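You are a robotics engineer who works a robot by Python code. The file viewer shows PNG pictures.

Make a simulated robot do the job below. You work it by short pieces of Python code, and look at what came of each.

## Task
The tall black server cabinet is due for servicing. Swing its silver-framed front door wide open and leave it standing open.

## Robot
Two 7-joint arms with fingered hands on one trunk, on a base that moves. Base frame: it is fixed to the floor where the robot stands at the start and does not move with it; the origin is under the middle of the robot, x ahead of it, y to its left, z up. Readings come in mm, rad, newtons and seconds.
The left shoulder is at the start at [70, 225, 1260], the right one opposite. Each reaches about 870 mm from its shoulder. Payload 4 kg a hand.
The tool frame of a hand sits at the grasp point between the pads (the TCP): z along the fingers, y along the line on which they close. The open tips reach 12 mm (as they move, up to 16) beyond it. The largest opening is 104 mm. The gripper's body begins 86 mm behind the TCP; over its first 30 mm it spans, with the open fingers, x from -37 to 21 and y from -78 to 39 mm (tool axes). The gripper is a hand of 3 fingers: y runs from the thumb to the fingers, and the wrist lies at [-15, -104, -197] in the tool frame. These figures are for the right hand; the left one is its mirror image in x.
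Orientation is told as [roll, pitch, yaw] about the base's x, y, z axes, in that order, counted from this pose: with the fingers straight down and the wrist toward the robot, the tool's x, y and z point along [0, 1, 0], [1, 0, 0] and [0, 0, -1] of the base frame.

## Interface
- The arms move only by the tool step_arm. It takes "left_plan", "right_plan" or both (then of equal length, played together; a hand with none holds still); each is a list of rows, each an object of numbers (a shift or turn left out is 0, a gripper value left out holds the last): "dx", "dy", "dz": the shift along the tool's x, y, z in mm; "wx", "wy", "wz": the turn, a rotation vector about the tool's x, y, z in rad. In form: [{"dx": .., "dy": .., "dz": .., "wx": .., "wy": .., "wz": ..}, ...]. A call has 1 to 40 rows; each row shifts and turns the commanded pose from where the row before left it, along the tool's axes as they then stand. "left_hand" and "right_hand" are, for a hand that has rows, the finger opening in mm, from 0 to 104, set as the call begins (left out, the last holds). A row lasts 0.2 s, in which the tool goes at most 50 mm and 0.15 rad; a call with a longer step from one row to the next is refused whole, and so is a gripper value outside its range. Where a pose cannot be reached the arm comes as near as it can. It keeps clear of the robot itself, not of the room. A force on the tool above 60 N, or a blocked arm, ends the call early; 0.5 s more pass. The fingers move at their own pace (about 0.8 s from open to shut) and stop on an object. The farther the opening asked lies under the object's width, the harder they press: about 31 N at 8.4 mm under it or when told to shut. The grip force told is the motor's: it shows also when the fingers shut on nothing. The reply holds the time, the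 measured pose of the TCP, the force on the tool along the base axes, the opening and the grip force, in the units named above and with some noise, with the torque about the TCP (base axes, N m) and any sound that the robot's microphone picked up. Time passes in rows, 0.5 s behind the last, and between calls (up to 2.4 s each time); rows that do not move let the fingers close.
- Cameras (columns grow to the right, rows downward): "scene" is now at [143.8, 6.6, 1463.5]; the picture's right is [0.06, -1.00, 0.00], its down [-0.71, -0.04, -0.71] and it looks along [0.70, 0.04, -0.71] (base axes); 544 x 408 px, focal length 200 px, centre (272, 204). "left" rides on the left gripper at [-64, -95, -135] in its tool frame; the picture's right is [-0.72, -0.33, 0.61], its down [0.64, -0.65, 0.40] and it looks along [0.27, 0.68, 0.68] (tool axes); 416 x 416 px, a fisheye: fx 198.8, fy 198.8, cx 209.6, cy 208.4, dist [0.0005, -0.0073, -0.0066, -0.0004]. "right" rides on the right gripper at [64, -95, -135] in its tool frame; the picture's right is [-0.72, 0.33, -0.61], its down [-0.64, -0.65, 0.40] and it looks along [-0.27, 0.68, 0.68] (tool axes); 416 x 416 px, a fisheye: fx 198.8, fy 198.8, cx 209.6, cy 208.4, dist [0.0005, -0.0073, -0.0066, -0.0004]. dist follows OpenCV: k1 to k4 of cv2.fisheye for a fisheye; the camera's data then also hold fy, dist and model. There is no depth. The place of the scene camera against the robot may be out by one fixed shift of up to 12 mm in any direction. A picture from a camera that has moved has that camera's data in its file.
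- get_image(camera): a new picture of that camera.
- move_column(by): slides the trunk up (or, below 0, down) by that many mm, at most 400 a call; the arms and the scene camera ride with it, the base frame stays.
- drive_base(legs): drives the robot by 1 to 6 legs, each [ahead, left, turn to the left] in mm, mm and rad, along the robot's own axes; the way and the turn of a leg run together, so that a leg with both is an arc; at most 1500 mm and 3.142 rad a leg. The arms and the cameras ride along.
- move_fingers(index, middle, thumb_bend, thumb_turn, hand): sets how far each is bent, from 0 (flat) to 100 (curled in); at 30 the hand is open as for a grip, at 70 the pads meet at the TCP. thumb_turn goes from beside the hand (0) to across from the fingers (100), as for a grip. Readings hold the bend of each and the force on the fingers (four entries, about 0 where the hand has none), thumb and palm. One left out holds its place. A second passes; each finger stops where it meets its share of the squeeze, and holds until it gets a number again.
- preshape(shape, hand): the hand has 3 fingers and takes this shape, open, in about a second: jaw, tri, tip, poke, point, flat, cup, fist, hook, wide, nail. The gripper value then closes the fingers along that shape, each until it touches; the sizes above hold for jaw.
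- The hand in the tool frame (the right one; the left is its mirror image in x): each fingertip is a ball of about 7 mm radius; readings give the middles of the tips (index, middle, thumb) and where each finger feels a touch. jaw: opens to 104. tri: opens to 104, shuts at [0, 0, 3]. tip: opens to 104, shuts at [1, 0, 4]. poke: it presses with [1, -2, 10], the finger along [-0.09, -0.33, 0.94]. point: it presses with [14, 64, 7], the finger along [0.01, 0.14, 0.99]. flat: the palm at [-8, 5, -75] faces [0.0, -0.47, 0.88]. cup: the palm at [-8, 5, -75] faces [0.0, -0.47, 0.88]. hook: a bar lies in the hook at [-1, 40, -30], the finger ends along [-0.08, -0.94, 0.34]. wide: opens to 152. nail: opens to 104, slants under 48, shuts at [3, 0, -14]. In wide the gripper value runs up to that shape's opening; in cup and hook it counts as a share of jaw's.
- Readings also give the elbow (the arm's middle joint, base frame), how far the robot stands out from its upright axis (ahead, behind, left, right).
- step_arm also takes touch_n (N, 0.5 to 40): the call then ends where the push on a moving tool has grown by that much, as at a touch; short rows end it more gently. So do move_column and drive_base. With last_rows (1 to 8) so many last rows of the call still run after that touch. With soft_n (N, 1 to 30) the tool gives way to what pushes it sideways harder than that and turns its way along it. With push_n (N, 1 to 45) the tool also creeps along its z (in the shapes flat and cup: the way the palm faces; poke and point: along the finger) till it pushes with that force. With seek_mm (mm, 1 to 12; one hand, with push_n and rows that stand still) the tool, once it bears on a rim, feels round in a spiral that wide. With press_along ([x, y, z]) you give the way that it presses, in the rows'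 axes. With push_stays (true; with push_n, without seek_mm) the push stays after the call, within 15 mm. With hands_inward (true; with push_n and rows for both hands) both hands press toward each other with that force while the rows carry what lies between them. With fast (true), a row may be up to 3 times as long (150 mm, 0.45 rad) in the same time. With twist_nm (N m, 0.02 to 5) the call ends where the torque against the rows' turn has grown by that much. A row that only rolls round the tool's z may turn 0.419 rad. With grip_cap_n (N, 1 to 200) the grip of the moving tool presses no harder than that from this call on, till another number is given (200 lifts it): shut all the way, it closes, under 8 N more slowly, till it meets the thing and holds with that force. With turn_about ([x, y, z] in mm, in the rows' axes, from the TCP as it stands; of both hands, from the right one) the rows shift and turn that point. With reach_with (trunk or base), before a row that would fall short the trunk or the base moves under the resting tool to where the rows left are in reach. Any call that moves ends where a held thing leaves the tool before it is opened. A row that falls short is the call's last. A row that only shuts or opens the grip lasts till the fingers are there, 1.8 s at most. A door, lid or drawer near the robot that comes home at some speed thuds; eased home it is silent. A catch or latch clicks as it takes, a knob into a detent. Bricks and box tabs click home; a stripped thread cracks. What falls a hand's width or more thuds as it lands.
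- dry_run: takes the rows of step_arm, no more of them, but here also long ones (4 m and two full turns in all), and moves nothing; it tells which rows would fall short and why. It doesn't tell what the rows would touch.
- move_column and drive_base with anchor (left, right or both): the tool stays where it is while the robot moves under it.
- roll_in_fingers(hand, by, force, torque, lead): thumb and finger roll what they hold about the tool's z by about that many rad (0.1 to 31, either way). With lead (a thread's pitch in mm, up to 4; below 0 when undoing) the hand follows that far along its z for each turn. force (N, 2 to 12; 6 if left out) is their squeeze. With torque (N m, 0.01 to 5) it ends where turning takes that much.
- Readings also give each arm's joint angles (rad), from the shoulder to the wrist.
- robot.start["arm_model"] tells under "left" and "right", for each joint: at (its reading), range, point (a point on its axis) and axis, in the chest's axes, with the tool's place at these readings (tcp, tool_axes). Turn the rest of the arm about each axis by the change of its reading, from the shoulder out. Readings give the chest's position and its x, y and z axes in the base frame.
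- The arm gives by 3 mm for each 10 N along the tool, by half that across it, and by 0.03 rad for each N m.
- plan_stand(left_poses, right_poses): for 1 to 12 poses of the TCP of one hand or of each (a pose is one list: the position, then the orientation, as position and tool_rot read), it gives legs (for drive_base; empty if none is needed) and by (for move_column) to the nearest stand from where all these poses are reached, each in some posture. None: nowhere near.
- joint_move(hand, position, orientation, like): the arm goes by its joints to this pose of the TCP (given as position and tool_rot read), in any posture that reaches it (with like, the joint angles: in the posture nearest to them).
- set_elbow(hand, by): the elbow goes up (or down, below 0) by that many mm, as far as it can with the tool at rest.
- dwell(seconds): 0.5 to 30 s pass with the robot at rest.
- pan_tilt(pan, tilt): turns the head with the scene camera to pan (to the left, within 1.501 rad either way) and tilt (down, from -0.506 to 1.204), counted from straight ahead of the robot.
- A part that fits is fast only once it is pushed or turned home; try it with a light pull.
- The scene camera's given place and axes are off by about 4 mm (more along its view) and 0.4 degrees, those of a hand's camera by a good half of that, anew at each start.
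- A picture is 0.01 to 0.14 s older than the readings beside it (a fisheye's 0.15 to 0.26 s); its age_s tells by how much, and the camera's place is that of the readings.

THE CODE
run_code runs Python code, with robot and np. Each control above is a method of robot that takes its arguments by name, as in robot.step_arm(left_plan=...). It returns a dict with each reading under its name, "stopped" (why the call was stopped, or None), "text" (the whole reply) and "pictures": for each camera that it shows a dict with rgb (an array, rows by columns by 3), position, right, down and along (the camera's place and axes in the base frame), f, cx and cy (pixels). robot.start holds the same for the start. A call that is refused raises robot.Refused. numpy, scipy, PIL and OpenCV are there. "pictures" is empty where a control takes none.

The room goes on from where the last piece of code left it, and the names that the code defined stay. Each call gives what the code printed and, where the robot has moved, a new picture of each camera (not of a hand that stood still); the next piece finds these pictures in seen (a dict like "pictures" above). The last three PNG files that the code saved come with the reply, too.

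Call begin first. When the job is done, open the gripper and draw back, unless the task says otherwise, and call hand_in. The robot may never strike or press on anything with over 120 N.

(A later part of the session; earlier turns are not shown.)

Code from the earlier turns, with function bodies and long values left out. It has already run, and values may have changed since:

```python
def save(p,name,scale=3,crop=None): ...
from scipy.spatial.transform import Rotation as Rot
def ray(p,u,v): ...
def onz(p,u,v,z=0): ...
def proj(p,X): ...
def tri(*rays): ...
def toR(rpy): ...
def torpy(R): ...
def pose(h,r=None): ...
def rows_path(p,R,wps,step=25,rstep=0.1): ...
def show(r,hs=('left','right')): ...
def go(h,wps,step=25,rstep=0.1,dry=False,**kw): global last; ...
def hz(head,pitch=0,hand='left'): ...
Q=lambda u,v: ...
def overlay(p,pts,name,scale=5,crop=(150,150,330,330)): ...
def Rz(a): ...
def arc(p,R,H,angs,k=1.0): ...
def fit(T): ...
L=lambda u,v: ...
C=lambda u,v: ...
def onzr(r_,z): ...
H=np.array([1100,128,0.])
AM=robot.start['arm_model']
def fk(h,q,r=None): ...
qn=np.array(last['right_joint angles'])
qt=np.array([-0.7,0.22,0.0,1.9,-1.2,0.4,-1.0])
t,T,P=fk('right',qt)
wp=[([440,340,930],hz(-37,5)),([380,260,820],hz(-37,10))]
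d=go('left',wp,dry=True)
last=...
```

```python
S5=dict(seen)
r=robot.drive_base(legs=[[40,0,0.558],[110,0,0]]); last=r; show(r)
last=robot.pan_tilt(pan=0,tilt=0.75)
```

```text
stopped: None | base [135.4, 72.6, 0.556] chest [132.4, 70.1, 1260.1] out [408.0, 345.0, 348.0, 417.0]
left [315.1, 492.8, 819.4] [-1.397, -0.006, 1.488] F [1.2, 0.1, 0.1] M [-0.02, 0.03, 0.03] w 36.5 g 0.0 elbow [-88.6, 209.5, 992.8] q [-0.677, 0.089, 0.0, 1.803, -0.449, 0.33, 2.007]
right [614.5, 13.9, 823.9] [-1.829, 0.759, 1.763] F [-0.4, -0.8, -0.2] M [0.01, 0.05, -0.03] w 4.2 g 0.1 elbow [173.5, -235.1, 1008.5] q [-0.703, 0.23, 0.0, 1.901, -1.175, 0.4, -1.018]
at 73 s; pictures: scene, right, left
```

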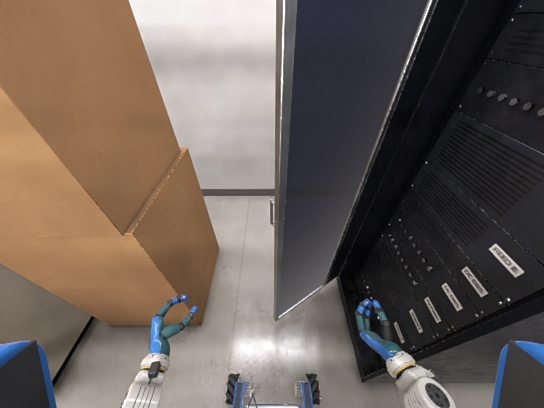

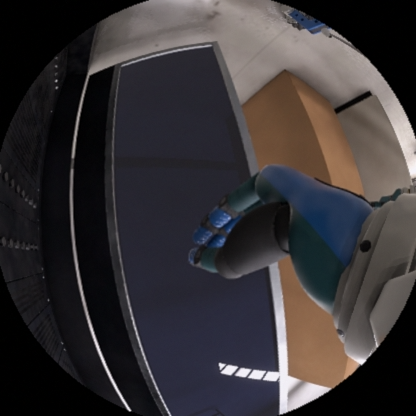

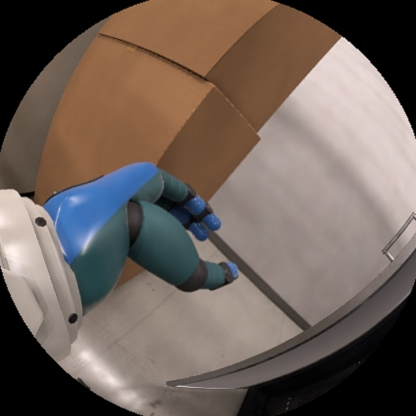

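```python
S6=dict(seen)
s=S6['scene']
print('free bottom',tri(ray(s,276.5,320),ray(S5['scene'],224,348),ray(S6['right'],217,41)))
print('hinge-side bottom',tri(ray(s,323,287),ray(S6['right'],116,64)))
print('handle top',onz(s,271,201,1056),'bottom',onz(s,271,225,945))
print('box',onz(s,201,324),onz(s,219,249),'wall',onz(s,240,196))
def doorpt(ang,r_,off,z):
    a=np.radians(212-ang); e=np.array([np.cos(a),np.sin(a),0]); inn=np.array([-np.sin(a),np.cos(a),0])
    return H+r_*e+off*inn+[0,0,z]
print(doorpt(58,540,24,70),doorpt(58,524,-35,1000))
overlay(s,[doorpt(58,r_,24,z) for r_ in (540,510) for z in (70,600,1100,1300)],'a.png',4,(200,0,400,340))
def pushR(ang): return hz(62-(ang-58)*0.6,0,'right')
wp=[(doorpt(58,522,24+130,1000),pushR(58)),(doorpt(58,522,24+60,1100),pushR(58))]+[(doorpt(a,522,24+11,1100),pushR(a)) for a in range(58,100,4)]
go('right',wp,step=50,rstep=0.15,dry=True)
```

```text
free bottom (array([611.241, 340.157, 105.289]), [4.187512957934404, 4.503593109144952, 8.653927961460854])
hinge-side bottom (array([980.973, 176.61 ,  82.832]), [6.128542757522866, 6.128542757522823])
handle top [ 634.756  390.773 1056.   ] bottom [634.126 390.843 945.   ]
box [359.162 763.166   0.   ] [ 852.135 1067.595    0.   ] wall [1499.598 1358.075    0.   ]
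[604.13  343.149  70.   ] [ 644.375  389.164 1000.   ]
right hand would fall short: row 28, 29, 30 (row 28: the arm is stretched; short by 3.0 mm and 0.0 rad; no clear posture reaches the last pose from here; it does with the base 71.0 mm ahead and 71.0 to the left and the trunk moved by -150.0; with reach_with the robot looks for a place from which the rows are in reach)
right fingertips at the last pose, as now bent (base frame): [[865.0, 586.0, 1105.0], [865.0, 586.0, 1088.0], [852.0, 601.0, 1099.0]]
at 73 s; pictures: scene, a.png
```

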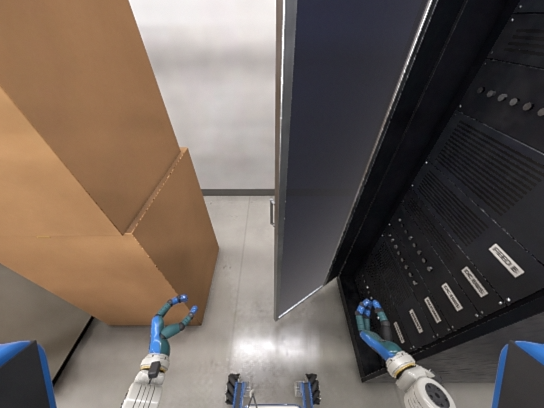

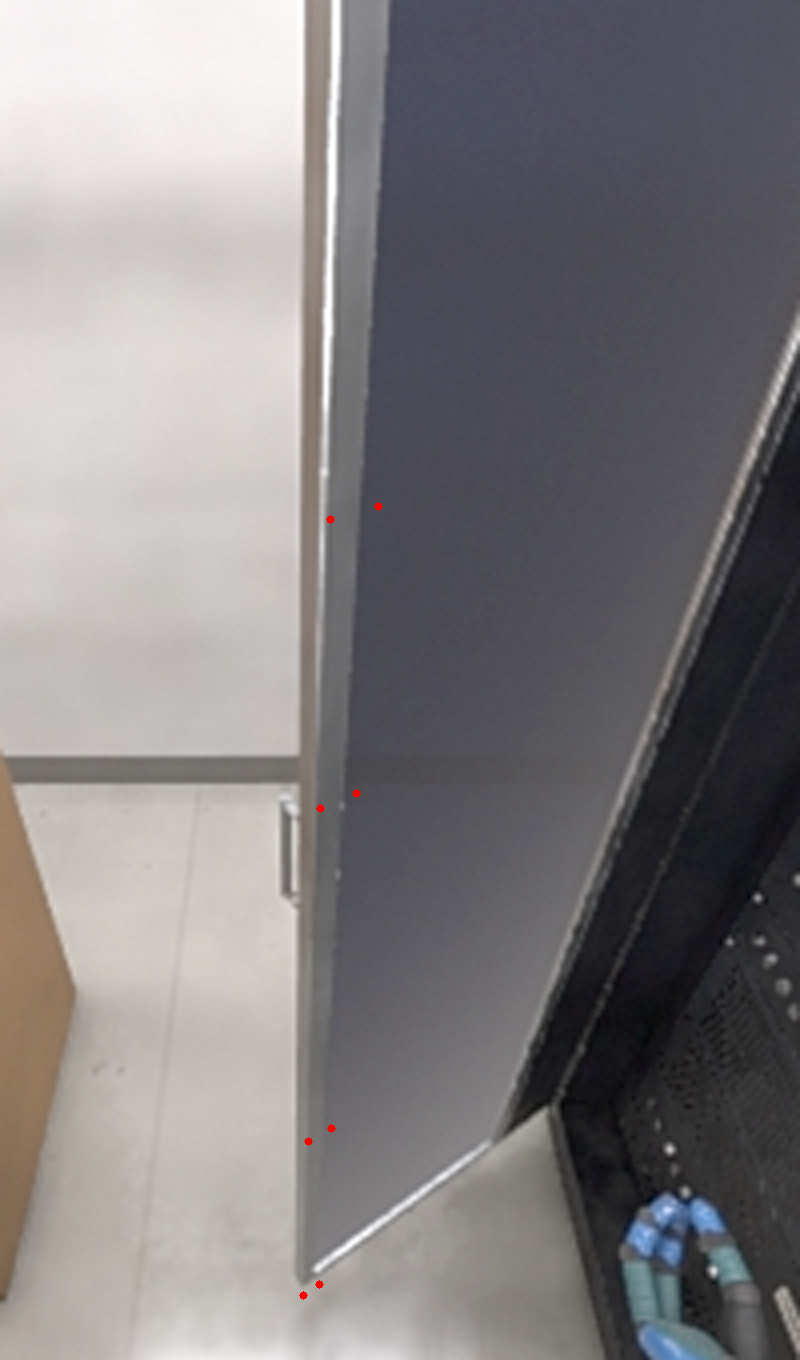

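```python
wp=[(doorpt(58,520,24+130,1000),pushR(58)),(doorpt(58,520,24+45,1100),pushR(58))]
r=go('right',wp,step=20,rstep=0.07)
```

```text
Traceback (most recent call last):
  File "code27", line 3, in <module>
    r=go('right',wp,step=20,rstep=0.07)
  File "code3", line 32, in go
    r=robot.step_arm(**{h+'_plan':rows},**kw); last=r; show(r,(h,)); return r
Refused: the rows must be a list of 1 to 40 entries
at 73 s; pictures: none, as the robot has not moved
```

```python
r=go('right',wp[:1],step=20,rstep=0.1)
if not r['stopped']: r=go('right',wp[1:],step=15,rstep=0.07)
```

```text
stopped: None | base [135.3, 72.7, 0.556] chest [133.9, 71.9, 1259.9] out [462.0, 345.0, 348.0, 494.0]
right [564.2, 216.8, 999.6] [1.567, 0.0, -0.493] F [-0.3, -0.9, 0.3] M [-0.02, -0.02, -0.02] w 4.2 g 0.1 elbow [541.9, -176.8, 1053.1] q [0.473, 0.819, -1.504, 2.253, -1.042, -1.728, -3.012]
stopped: None | base [135.3, 72.5, 0.556] chest [133.5, 71.7, 1259.5] out [535.0, 345.0, 348.0, 452.0]
right [601.8, 295.7, 1099.6] [1.572, 0.0, -0.484] F [-0.5, -0.5, 0.3] M [-0.02, -0.01, -0.04] w 4.2 g 0.1 elbow [620.3, -75.8, 1139.1] q [0.965, 0.759, -1.536, 2.304, -0.593, -1.901, -3.018]
at 82 s; pictures: scene, right
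```

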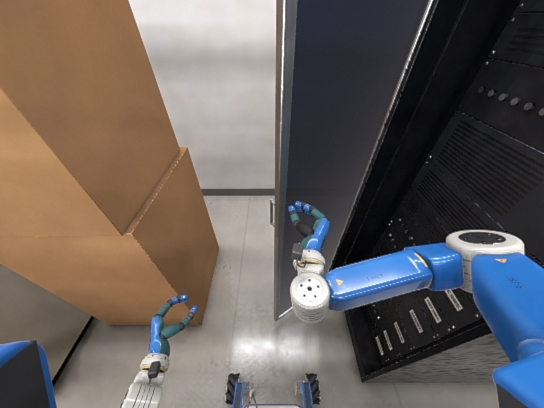

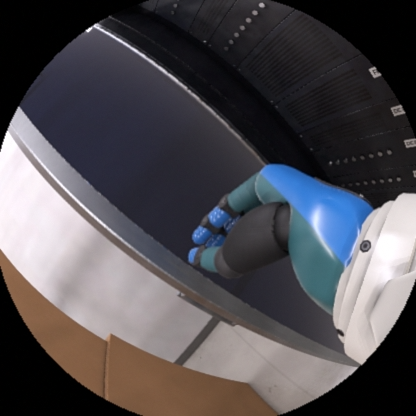

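```python
U=np.array([0.848,0.53,0]);N=np.array([-0.53,0.848,0]);O=np.array([629,-207,0.])
def un(X): X=np.array(X)-O; return np.array([X@U,X@N,X[2]]).round()
r=robot.set_elbow(hand='right',by=-120); last=r; show(r,('right',)); print(un(r['right_elbow']))
```

```text
stopped: None | base [135.3, 72.5, 0.556] chest [133.5, 71.6, 1259.5] out [535.0, 345.0, 348.0, 452.0]
right [601.9, 295.6, 1099.7] [1.572, 0.0, -0.484] F [-1.2, 0.5, 0.2] M [0.0, -0.01, 0.0] w 4.2 g 0.2 elbow [620.3, -75.8, 1139.1] q [0.965, 0.759, -1.536, 2.304, -0.593, -1.901, -3.018]
[  62.  116. 1139.]
at 82 s; pictures: scene
```

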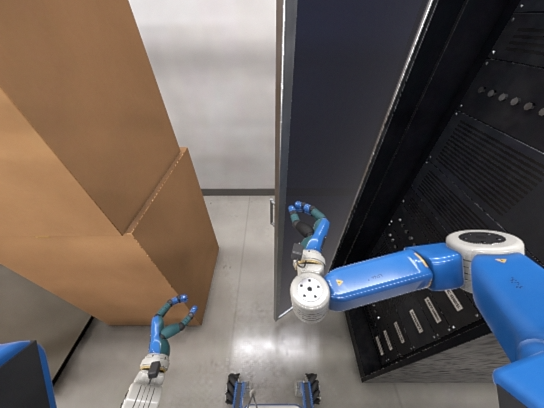

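```python
r=go('right',[(doorpt(58,520,24+6,1100),pushR(58))],step=5,touch_n=6); print(un(r['right_elbow']),r['right_finger forces'])
for a0,a1 in ((58,66),(66,76),(76,86)):
    if r['stopped']: break
    r=go('right',[(doorpt(a,520,24+10,1100),pushR(a)) for a in np.arange(a0+0.5,a1+.1,0.5)],step=50,touch_n=12)
    print(un(r['right_elbow']),r['right_finger forces'],r.get('right_touch'))
    if un(r['right_elbow'])[1]<110: break
```

```text
stopped: None | base [135.3, 72.5, 0.556] chest [133.4, 71.8, 1259.5] out [568.0, 345.0, 348.0, 432.0]
right [619.6, 329.9, 1099.7] [1.573, 0.001, -0.484] F [-0.3, -0.5, 0.7] M [-0.04, 0.02, 0.0] w 4.2 g 0.1 elbow [621.7, -53.7, 1146.9] q [0.998, 0.707, -1.492, 2.19, -0.534, -1.834, -3.009]
[  75.  134. 1147.] [0.0, 0.1, 0.0, 0.0, 0.4, 0.0]
stopped: None | base [135.3, 72.5, 0.556] chest [134.5, 72.1, 1258.6] out [624.0, 345.0, 348.0, 370.0]
right [651.0, 388.7, 1099.3] [1.568, 0.0, -0.58] F [0.3, -0.7, 0.2] M [0.02, 0.0, -0.01] w 4.2 g 0.2 elbow [610.6, 3.9, 1139.4] q [1.066, 0.539, -1.428, 1.927, -0.436, -1.826, -3.016]
[  96.  189. 1139.] [0.0, 0.1, 0.0, 0.1, 0.2, 0.1] None
stopped: None | base [135.3, 72.5, 0.556] chest [133.7, 72.9, 1258.9] out [706.0, 345.0, 348.0, 306.0]
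right [701.4, 464.1, 1101.0] [1.568, -0.004, -0.674] F [0.3, -0.8, 0.4] M [0.02, 0.0, 0.0] w 4.2 g 0.0 elbow [593.9, 76.5, 1174.1] q [1.244, 0.349, -1.482, 1.504, -0.25, -1.733, -2.894]
[ 120.  259. 1174.] [0.0, 0.1, 0.0, 0.1, 0.0, 0.0] None
stopped: None | base [135.3, 72.5, 0.556] chest [133.0, 73.0, 1259.8] out [795.0, 345.0, 349.0, 307.0]
right [764.3, 528.9, 1099.5] [1.57, -0.002, -0.779] F [0.2, 0.2, -1.1] M [0.04, 0.03, -0.01] w 4.2 g 0.0 elbow [539.0, 153.3, 1182.6] q [1.346, 0.089, -1.48, 0.894, -0.141, -1.497, -2.843]
[ 115.  353. 1183.] [0.0, 0.1, 0.0, 0.1, 0.1, 0.0] None
at 98 s; pictures: scene, right
```

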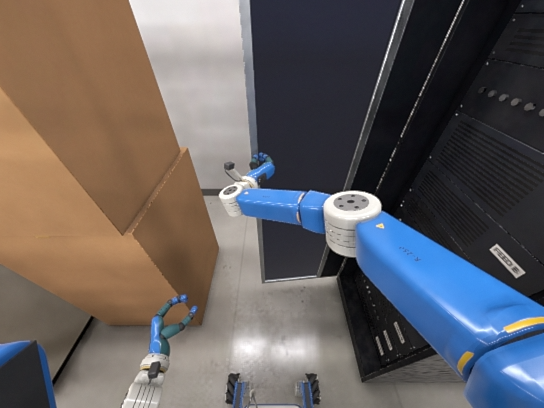

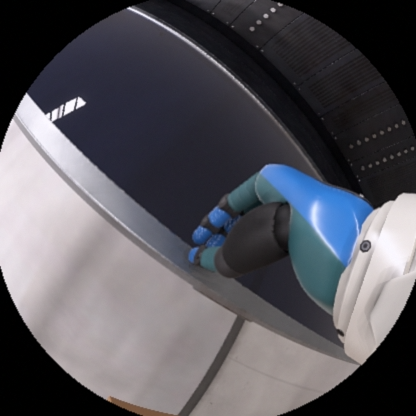

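```python
def drive_to(a,touch=6,r_=520):
    global last
    p,_=pose('right'); d=doorpt(a,r_,34,1100)-p; h=last['robot x, y, heading'][2]
    leg=[float(d[0]*np.cos(h)+d[1]*np.sin(h)),float(-d[0]*np.sin(h)+d[1]*np.cos(h)),0]
    r=robot.drive_base(legs=[leg],touch_n=touch); last=r; print(a,np.round(leg)); show(r,('right',)); print(r['right_finger forces'],un(r['right_position']))
    return r
for a in (93,100):
    r=drive_to(a)
    if r['stopped']: break
```

```text
93 [65.  3.  0.]
stopped: None | base [185.4, 109.9, 0.557] chest [186.3, 110.8, 1259.1] out [793.0, 339.0, 349.0, 307.0]
right [819.9, 564.4, 1101.3] [1.57, -0.002, -0.781] F [0.2, -0.3, 0.8] M [-0.03, 0.02, -0.01] w 4.2 g 0.1 elbow [595.1, 192.0, 1184.1] q [1.344, 0.091, -1.48, 0.897, -0.141, -1.499, -2.843]
[0.0, 0.0, 0.1, 0.1, 0.0, 0.0] [ 571.  553. 1101.]
100 [63. -0.  0.]
stopped: None | base [235.6, 140.4, 0.562] chest [240.0, 144.6, 1259.4] out [794.0, 347.0, 349.0, 307.0]
right [872.5, 598.7, 1098.6] [1.568, -0.002, -0.779] F [-0.5, -0.1, -0.4] M [-0.05, 0.01, 0.0] w 4.8 g 0.0 elbow [652.0, 223.3, 1182.5] q [1.344, 0.091, -1.48, 0.897, -0.141, -1.497, -2.843]
[0.0, 0.0, 0.0, 0.0, 0.1, 0.1] [ 634.  554. 1099.]
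at 106 s; pictures: scene, right, left
```

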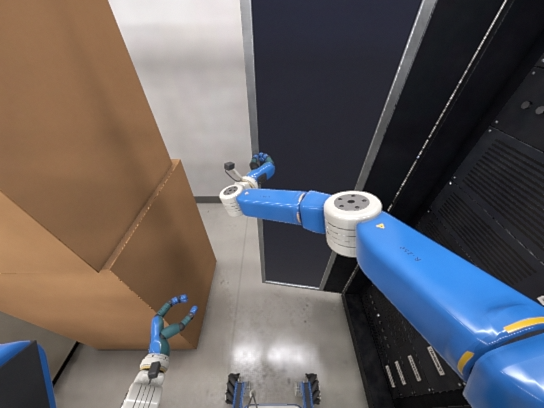

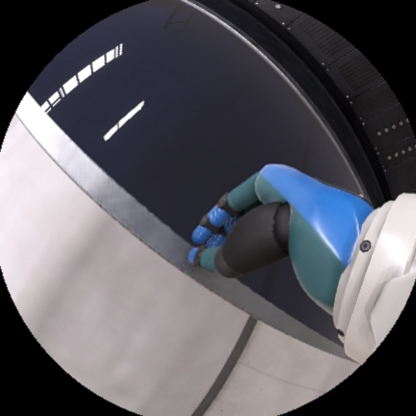

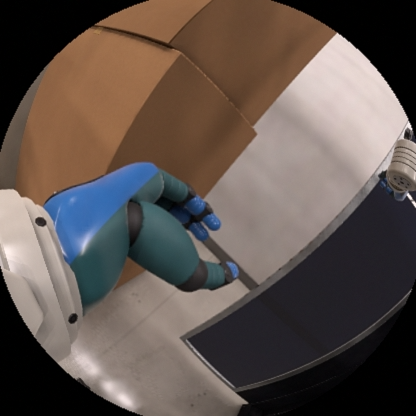

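```python
for a in (105,110,115):
    r=drive_to(a,touch=4,r_=517)
    if r['stopped'] or np.linalg.norm(r['right_force'])>3: break
```

```text
105 [ 44. -12.   0.]
stopped: None | base [278.4, 155.0, 0.562] chest [281.9, 157.9, 1258.3] out [793.0, 335.0, 349.0, 306.0]
right [912.5, 613.0, 1100.2] [1.57, -0.004, -0.779] F [-0.3, -0.1, 0.7] M [0.02, -0.03, -0.04] w 3.8 g 0.0 elbow [691.7, 239.3, 1183.4] q [1.344, 0.091, -1.48, 0.897, -0.141, -1.499, -2.843]
[0.0, 0.0, 0.1, 0.1, 0.1, 0.1] [ 675.  545. 1100.]
110 [ 47. -13.   0.]
stopped: None | base [328.4, 168.3, 0.559] chest [329.3, 171.6, 1258.9] out [794.0, 343.0, 349.0, 306.0]
right [959.5, 626.3, 1098.9] [1.568, -0.002, -0.779] F [1.0, 0.5, -1.3] M [0.01, -0.01, -0.01] w 4.5 g 0.0 elbow [733.5, 252.1, 1183.6] q [1.344, 0.091, -1.48, 0.897, -0.141, -1.497, -2.843]
[0.0, 0.0, 0.0, 0.0, 0.0, 0.0] [ 722.  531. 1099.]
115 [ 43. -14.   0.]
stopped: stopped in leg 1: the force on the tool changed by as much as was asked; the commanded pose now lies on the row's line, as far along as the tool got | base [344.5, 172.5, 0.566] chest [343.5, 174.4, 1258.9] out [793.0, 332.0, 349.0, 307.0]
right [975.0, 628.1, 1099.4] [1.568, -0.002, -0.781] F [-3.1, -0.7, -0.5] M [0.02, 0.02, -0.08] w 4.4 g 0.1 elbow [751.7, 253.8, 1184.5] q [1.344, 0.091, -1.48, 0.899, -0.141, -1.501, -2.843]
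[0.1, 2.5, 0.0, 0.1, 0.0, 0.0] [ 736.  525. 1099.]
at 113 s; pictures: scene, right, left
```

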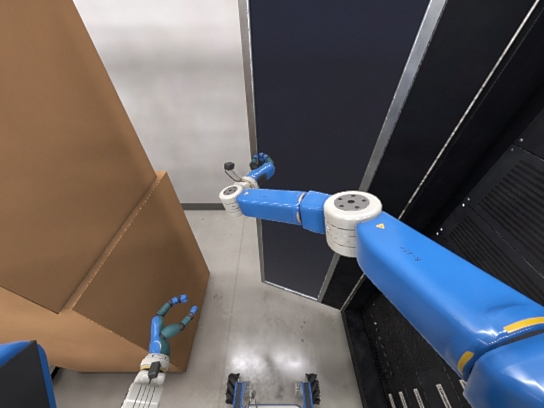

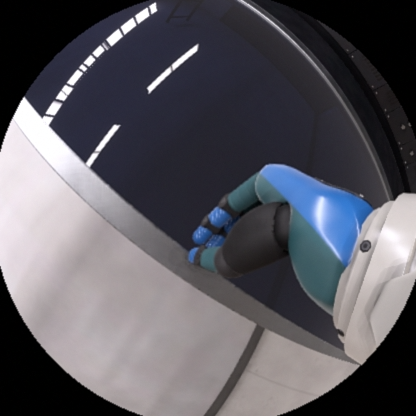

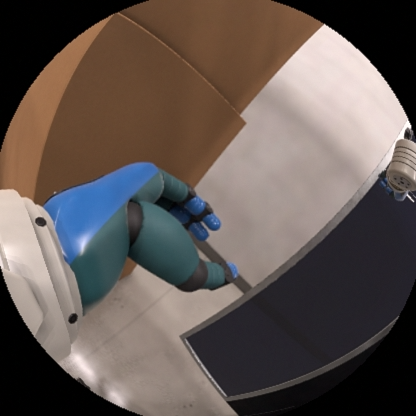

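```python
p,R=pose('right')
nrm=np.array([np.cos(np.radians(11)),np.sin(np.radians(11)),0])
d=R.T@nrm
mk=lambda s:dict(dx=float(d[0]*s),dy=float(d[1]*s),dz=float(d[2]*s))
r=robot.step_arm(right_plan=[mk(0.5)]*4+[dict(dz=0)]*3,touch_n=6); last=r; show(r,('right',)); print(r['right_finger forces'])
r=robot.step_arm(right_plan=[mk(-1)]*6+[mk(-5)]*8); last=r; show(r,('right',))
```

```text
stopped: None | base [344.4, 172.5, 0.566] chest [343.0, 174.3, 1258.9] out [793.0, 333.0, 349.0, 306.0]
right [974.9, 628.2, 1099.5] [1.568, -0.001, -0.783] F [-3.8, -1.9, -1.8] M [0.05, 0.09, -0.12] w 3.5 g 0.1 elbow [754.8, 254.7, 1186.2] q [1.344, 0.089, -1.478, 0.895, -0.14, -1.499, -2.845]
[0.0, 4.7, 0.0, 0.1, 0.0, 0.1]
stopped: None | base [344.4, 172.5, 0.566] chest [344.0, 174.6, 1259.0] out [753.0, 332.0, 349.0, 306.0]
right [933.0, 620.6, 1099.7] [1.572, -0.003, -0.78] F [0.4, 0.2, -0.8] M [-0.04, 0.02, -0.01] w 4.4 g 0.0 elbow [760.0, 246.4, 1180.2] q [1.33, 0.117, -1.487, 1.077, -0.15, -1.651, -2.855]
at 118 s; pictures: scene, right
```

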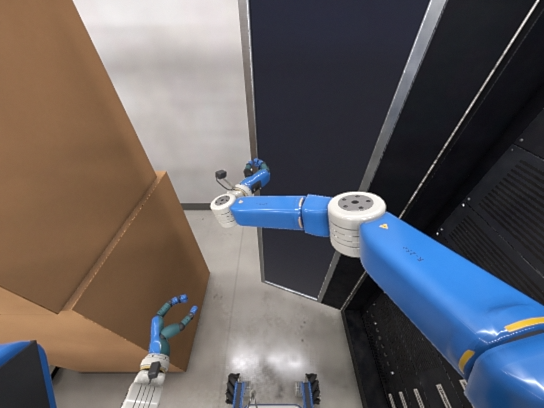

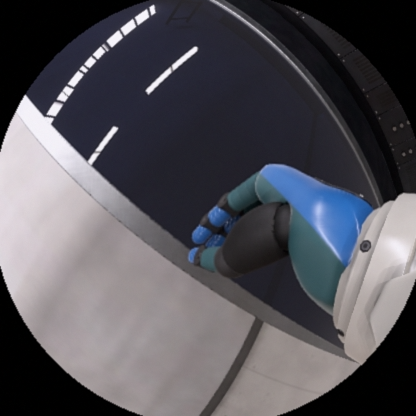

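```python
r=robot.drive_base(legs=[[-280,20,0]]); last=r; show(r,())
r=robot.step_arm(left_plan=[dict(dz=0)]*5,right_plan=[dict(dz=0)]*5,left_hand=104,right_hand=104); last=r
A=robot.get_image(camera='scene')['pictures']['scene']
r=robot.dwell(seconds=10); last=r; show(r)
B=robot.get_image(camera='scene')['pictures']['scene']
pts=[doorpt(110,r_,24,95) for r_ in (540,130,0)]
overlay(A,pts,'a.png',5,(200,180,400,320)); overlay(B,pts,'b.png',5,(200,180,400,320))
last=robot.pan_tilt(pan=-0.15,tilt=0.35)
```

```text
stopped: None | base [92.5, 38.8, 0.563] chest [98.7, 44.0, 1259.5] out [754.0, 344.0, 348.0, 307.0]
stopped: None | base [92.6, 38.8, 0.563] chest [97.7, 41.6, 1258.4] out [764.0, 344.0, 348.0, 306.0]
left [280.4, 462.5, 819.5] [-1.399, -0.004, 1.484] F [0.6, -0.6, -0.7] M [0.01, 0.03, -0.04] w 96.3 g 0.0 elbow [-128.7, 176.7, 991.5] q [-0.681, 0.086, -0.002, 1.806, -0.449, 0.33, 2.004]
right [685.3, 488.1, 1098.8] [1.572, -0.003, -0.782] F [0.0, 0.7, -0.5] M [-0.02, -0.02, -0.02] w 102.9 g 0.0 elbow [507.4, 114.0, 1181.0] q [1.33, 0.115, -1.487, 1.075, -0.15, -1.651, -2.855]
at 139 s; pictures: scene, right, left, a.png, b.png
```

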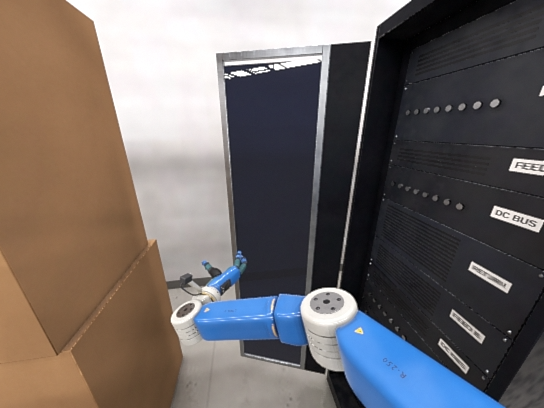

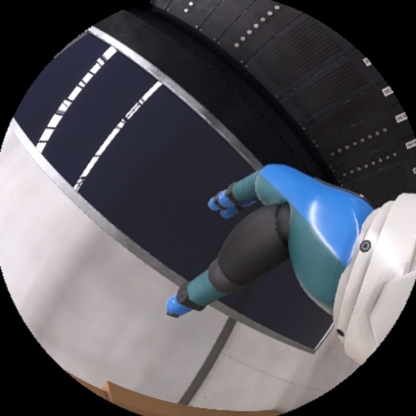

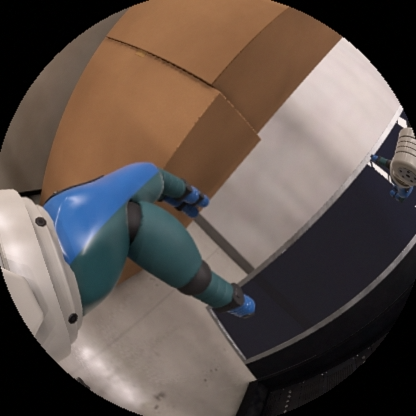

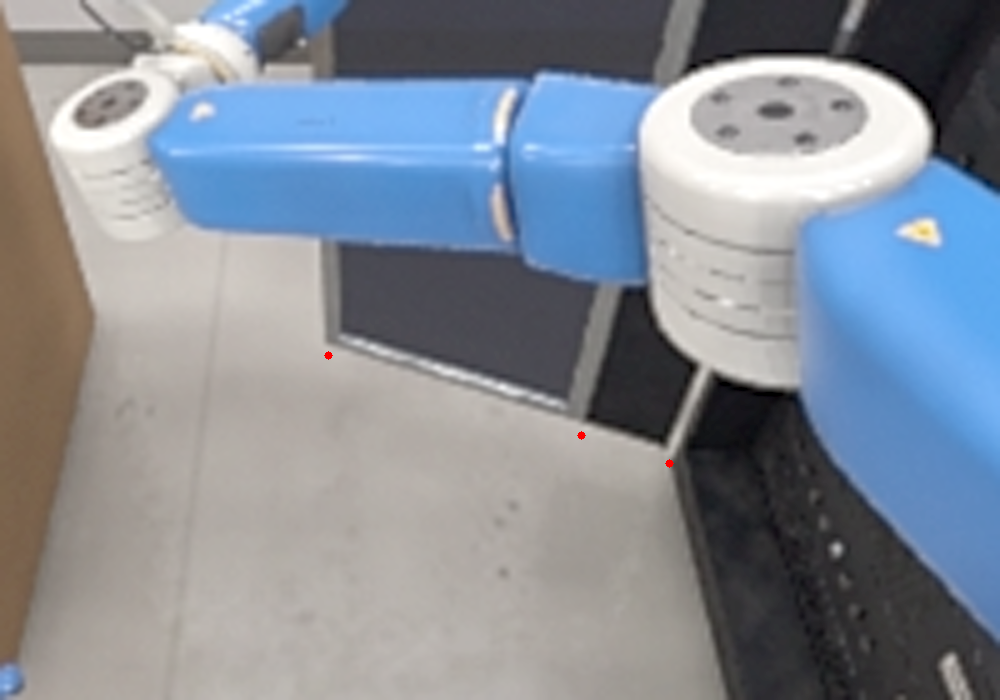

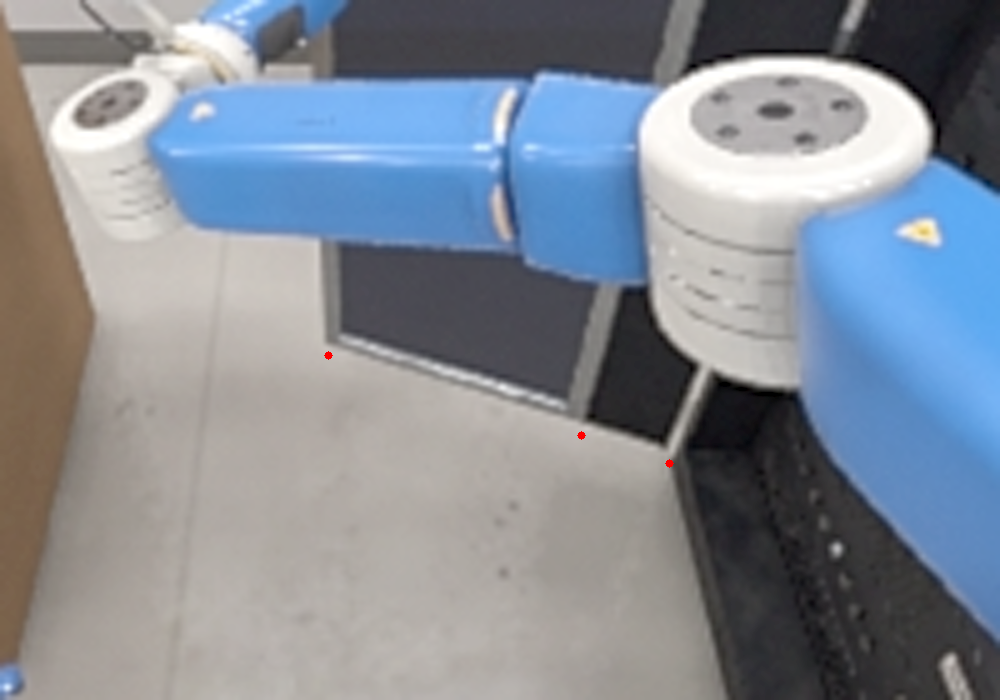

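Request:
hand_in()

```text
Handed in.
```

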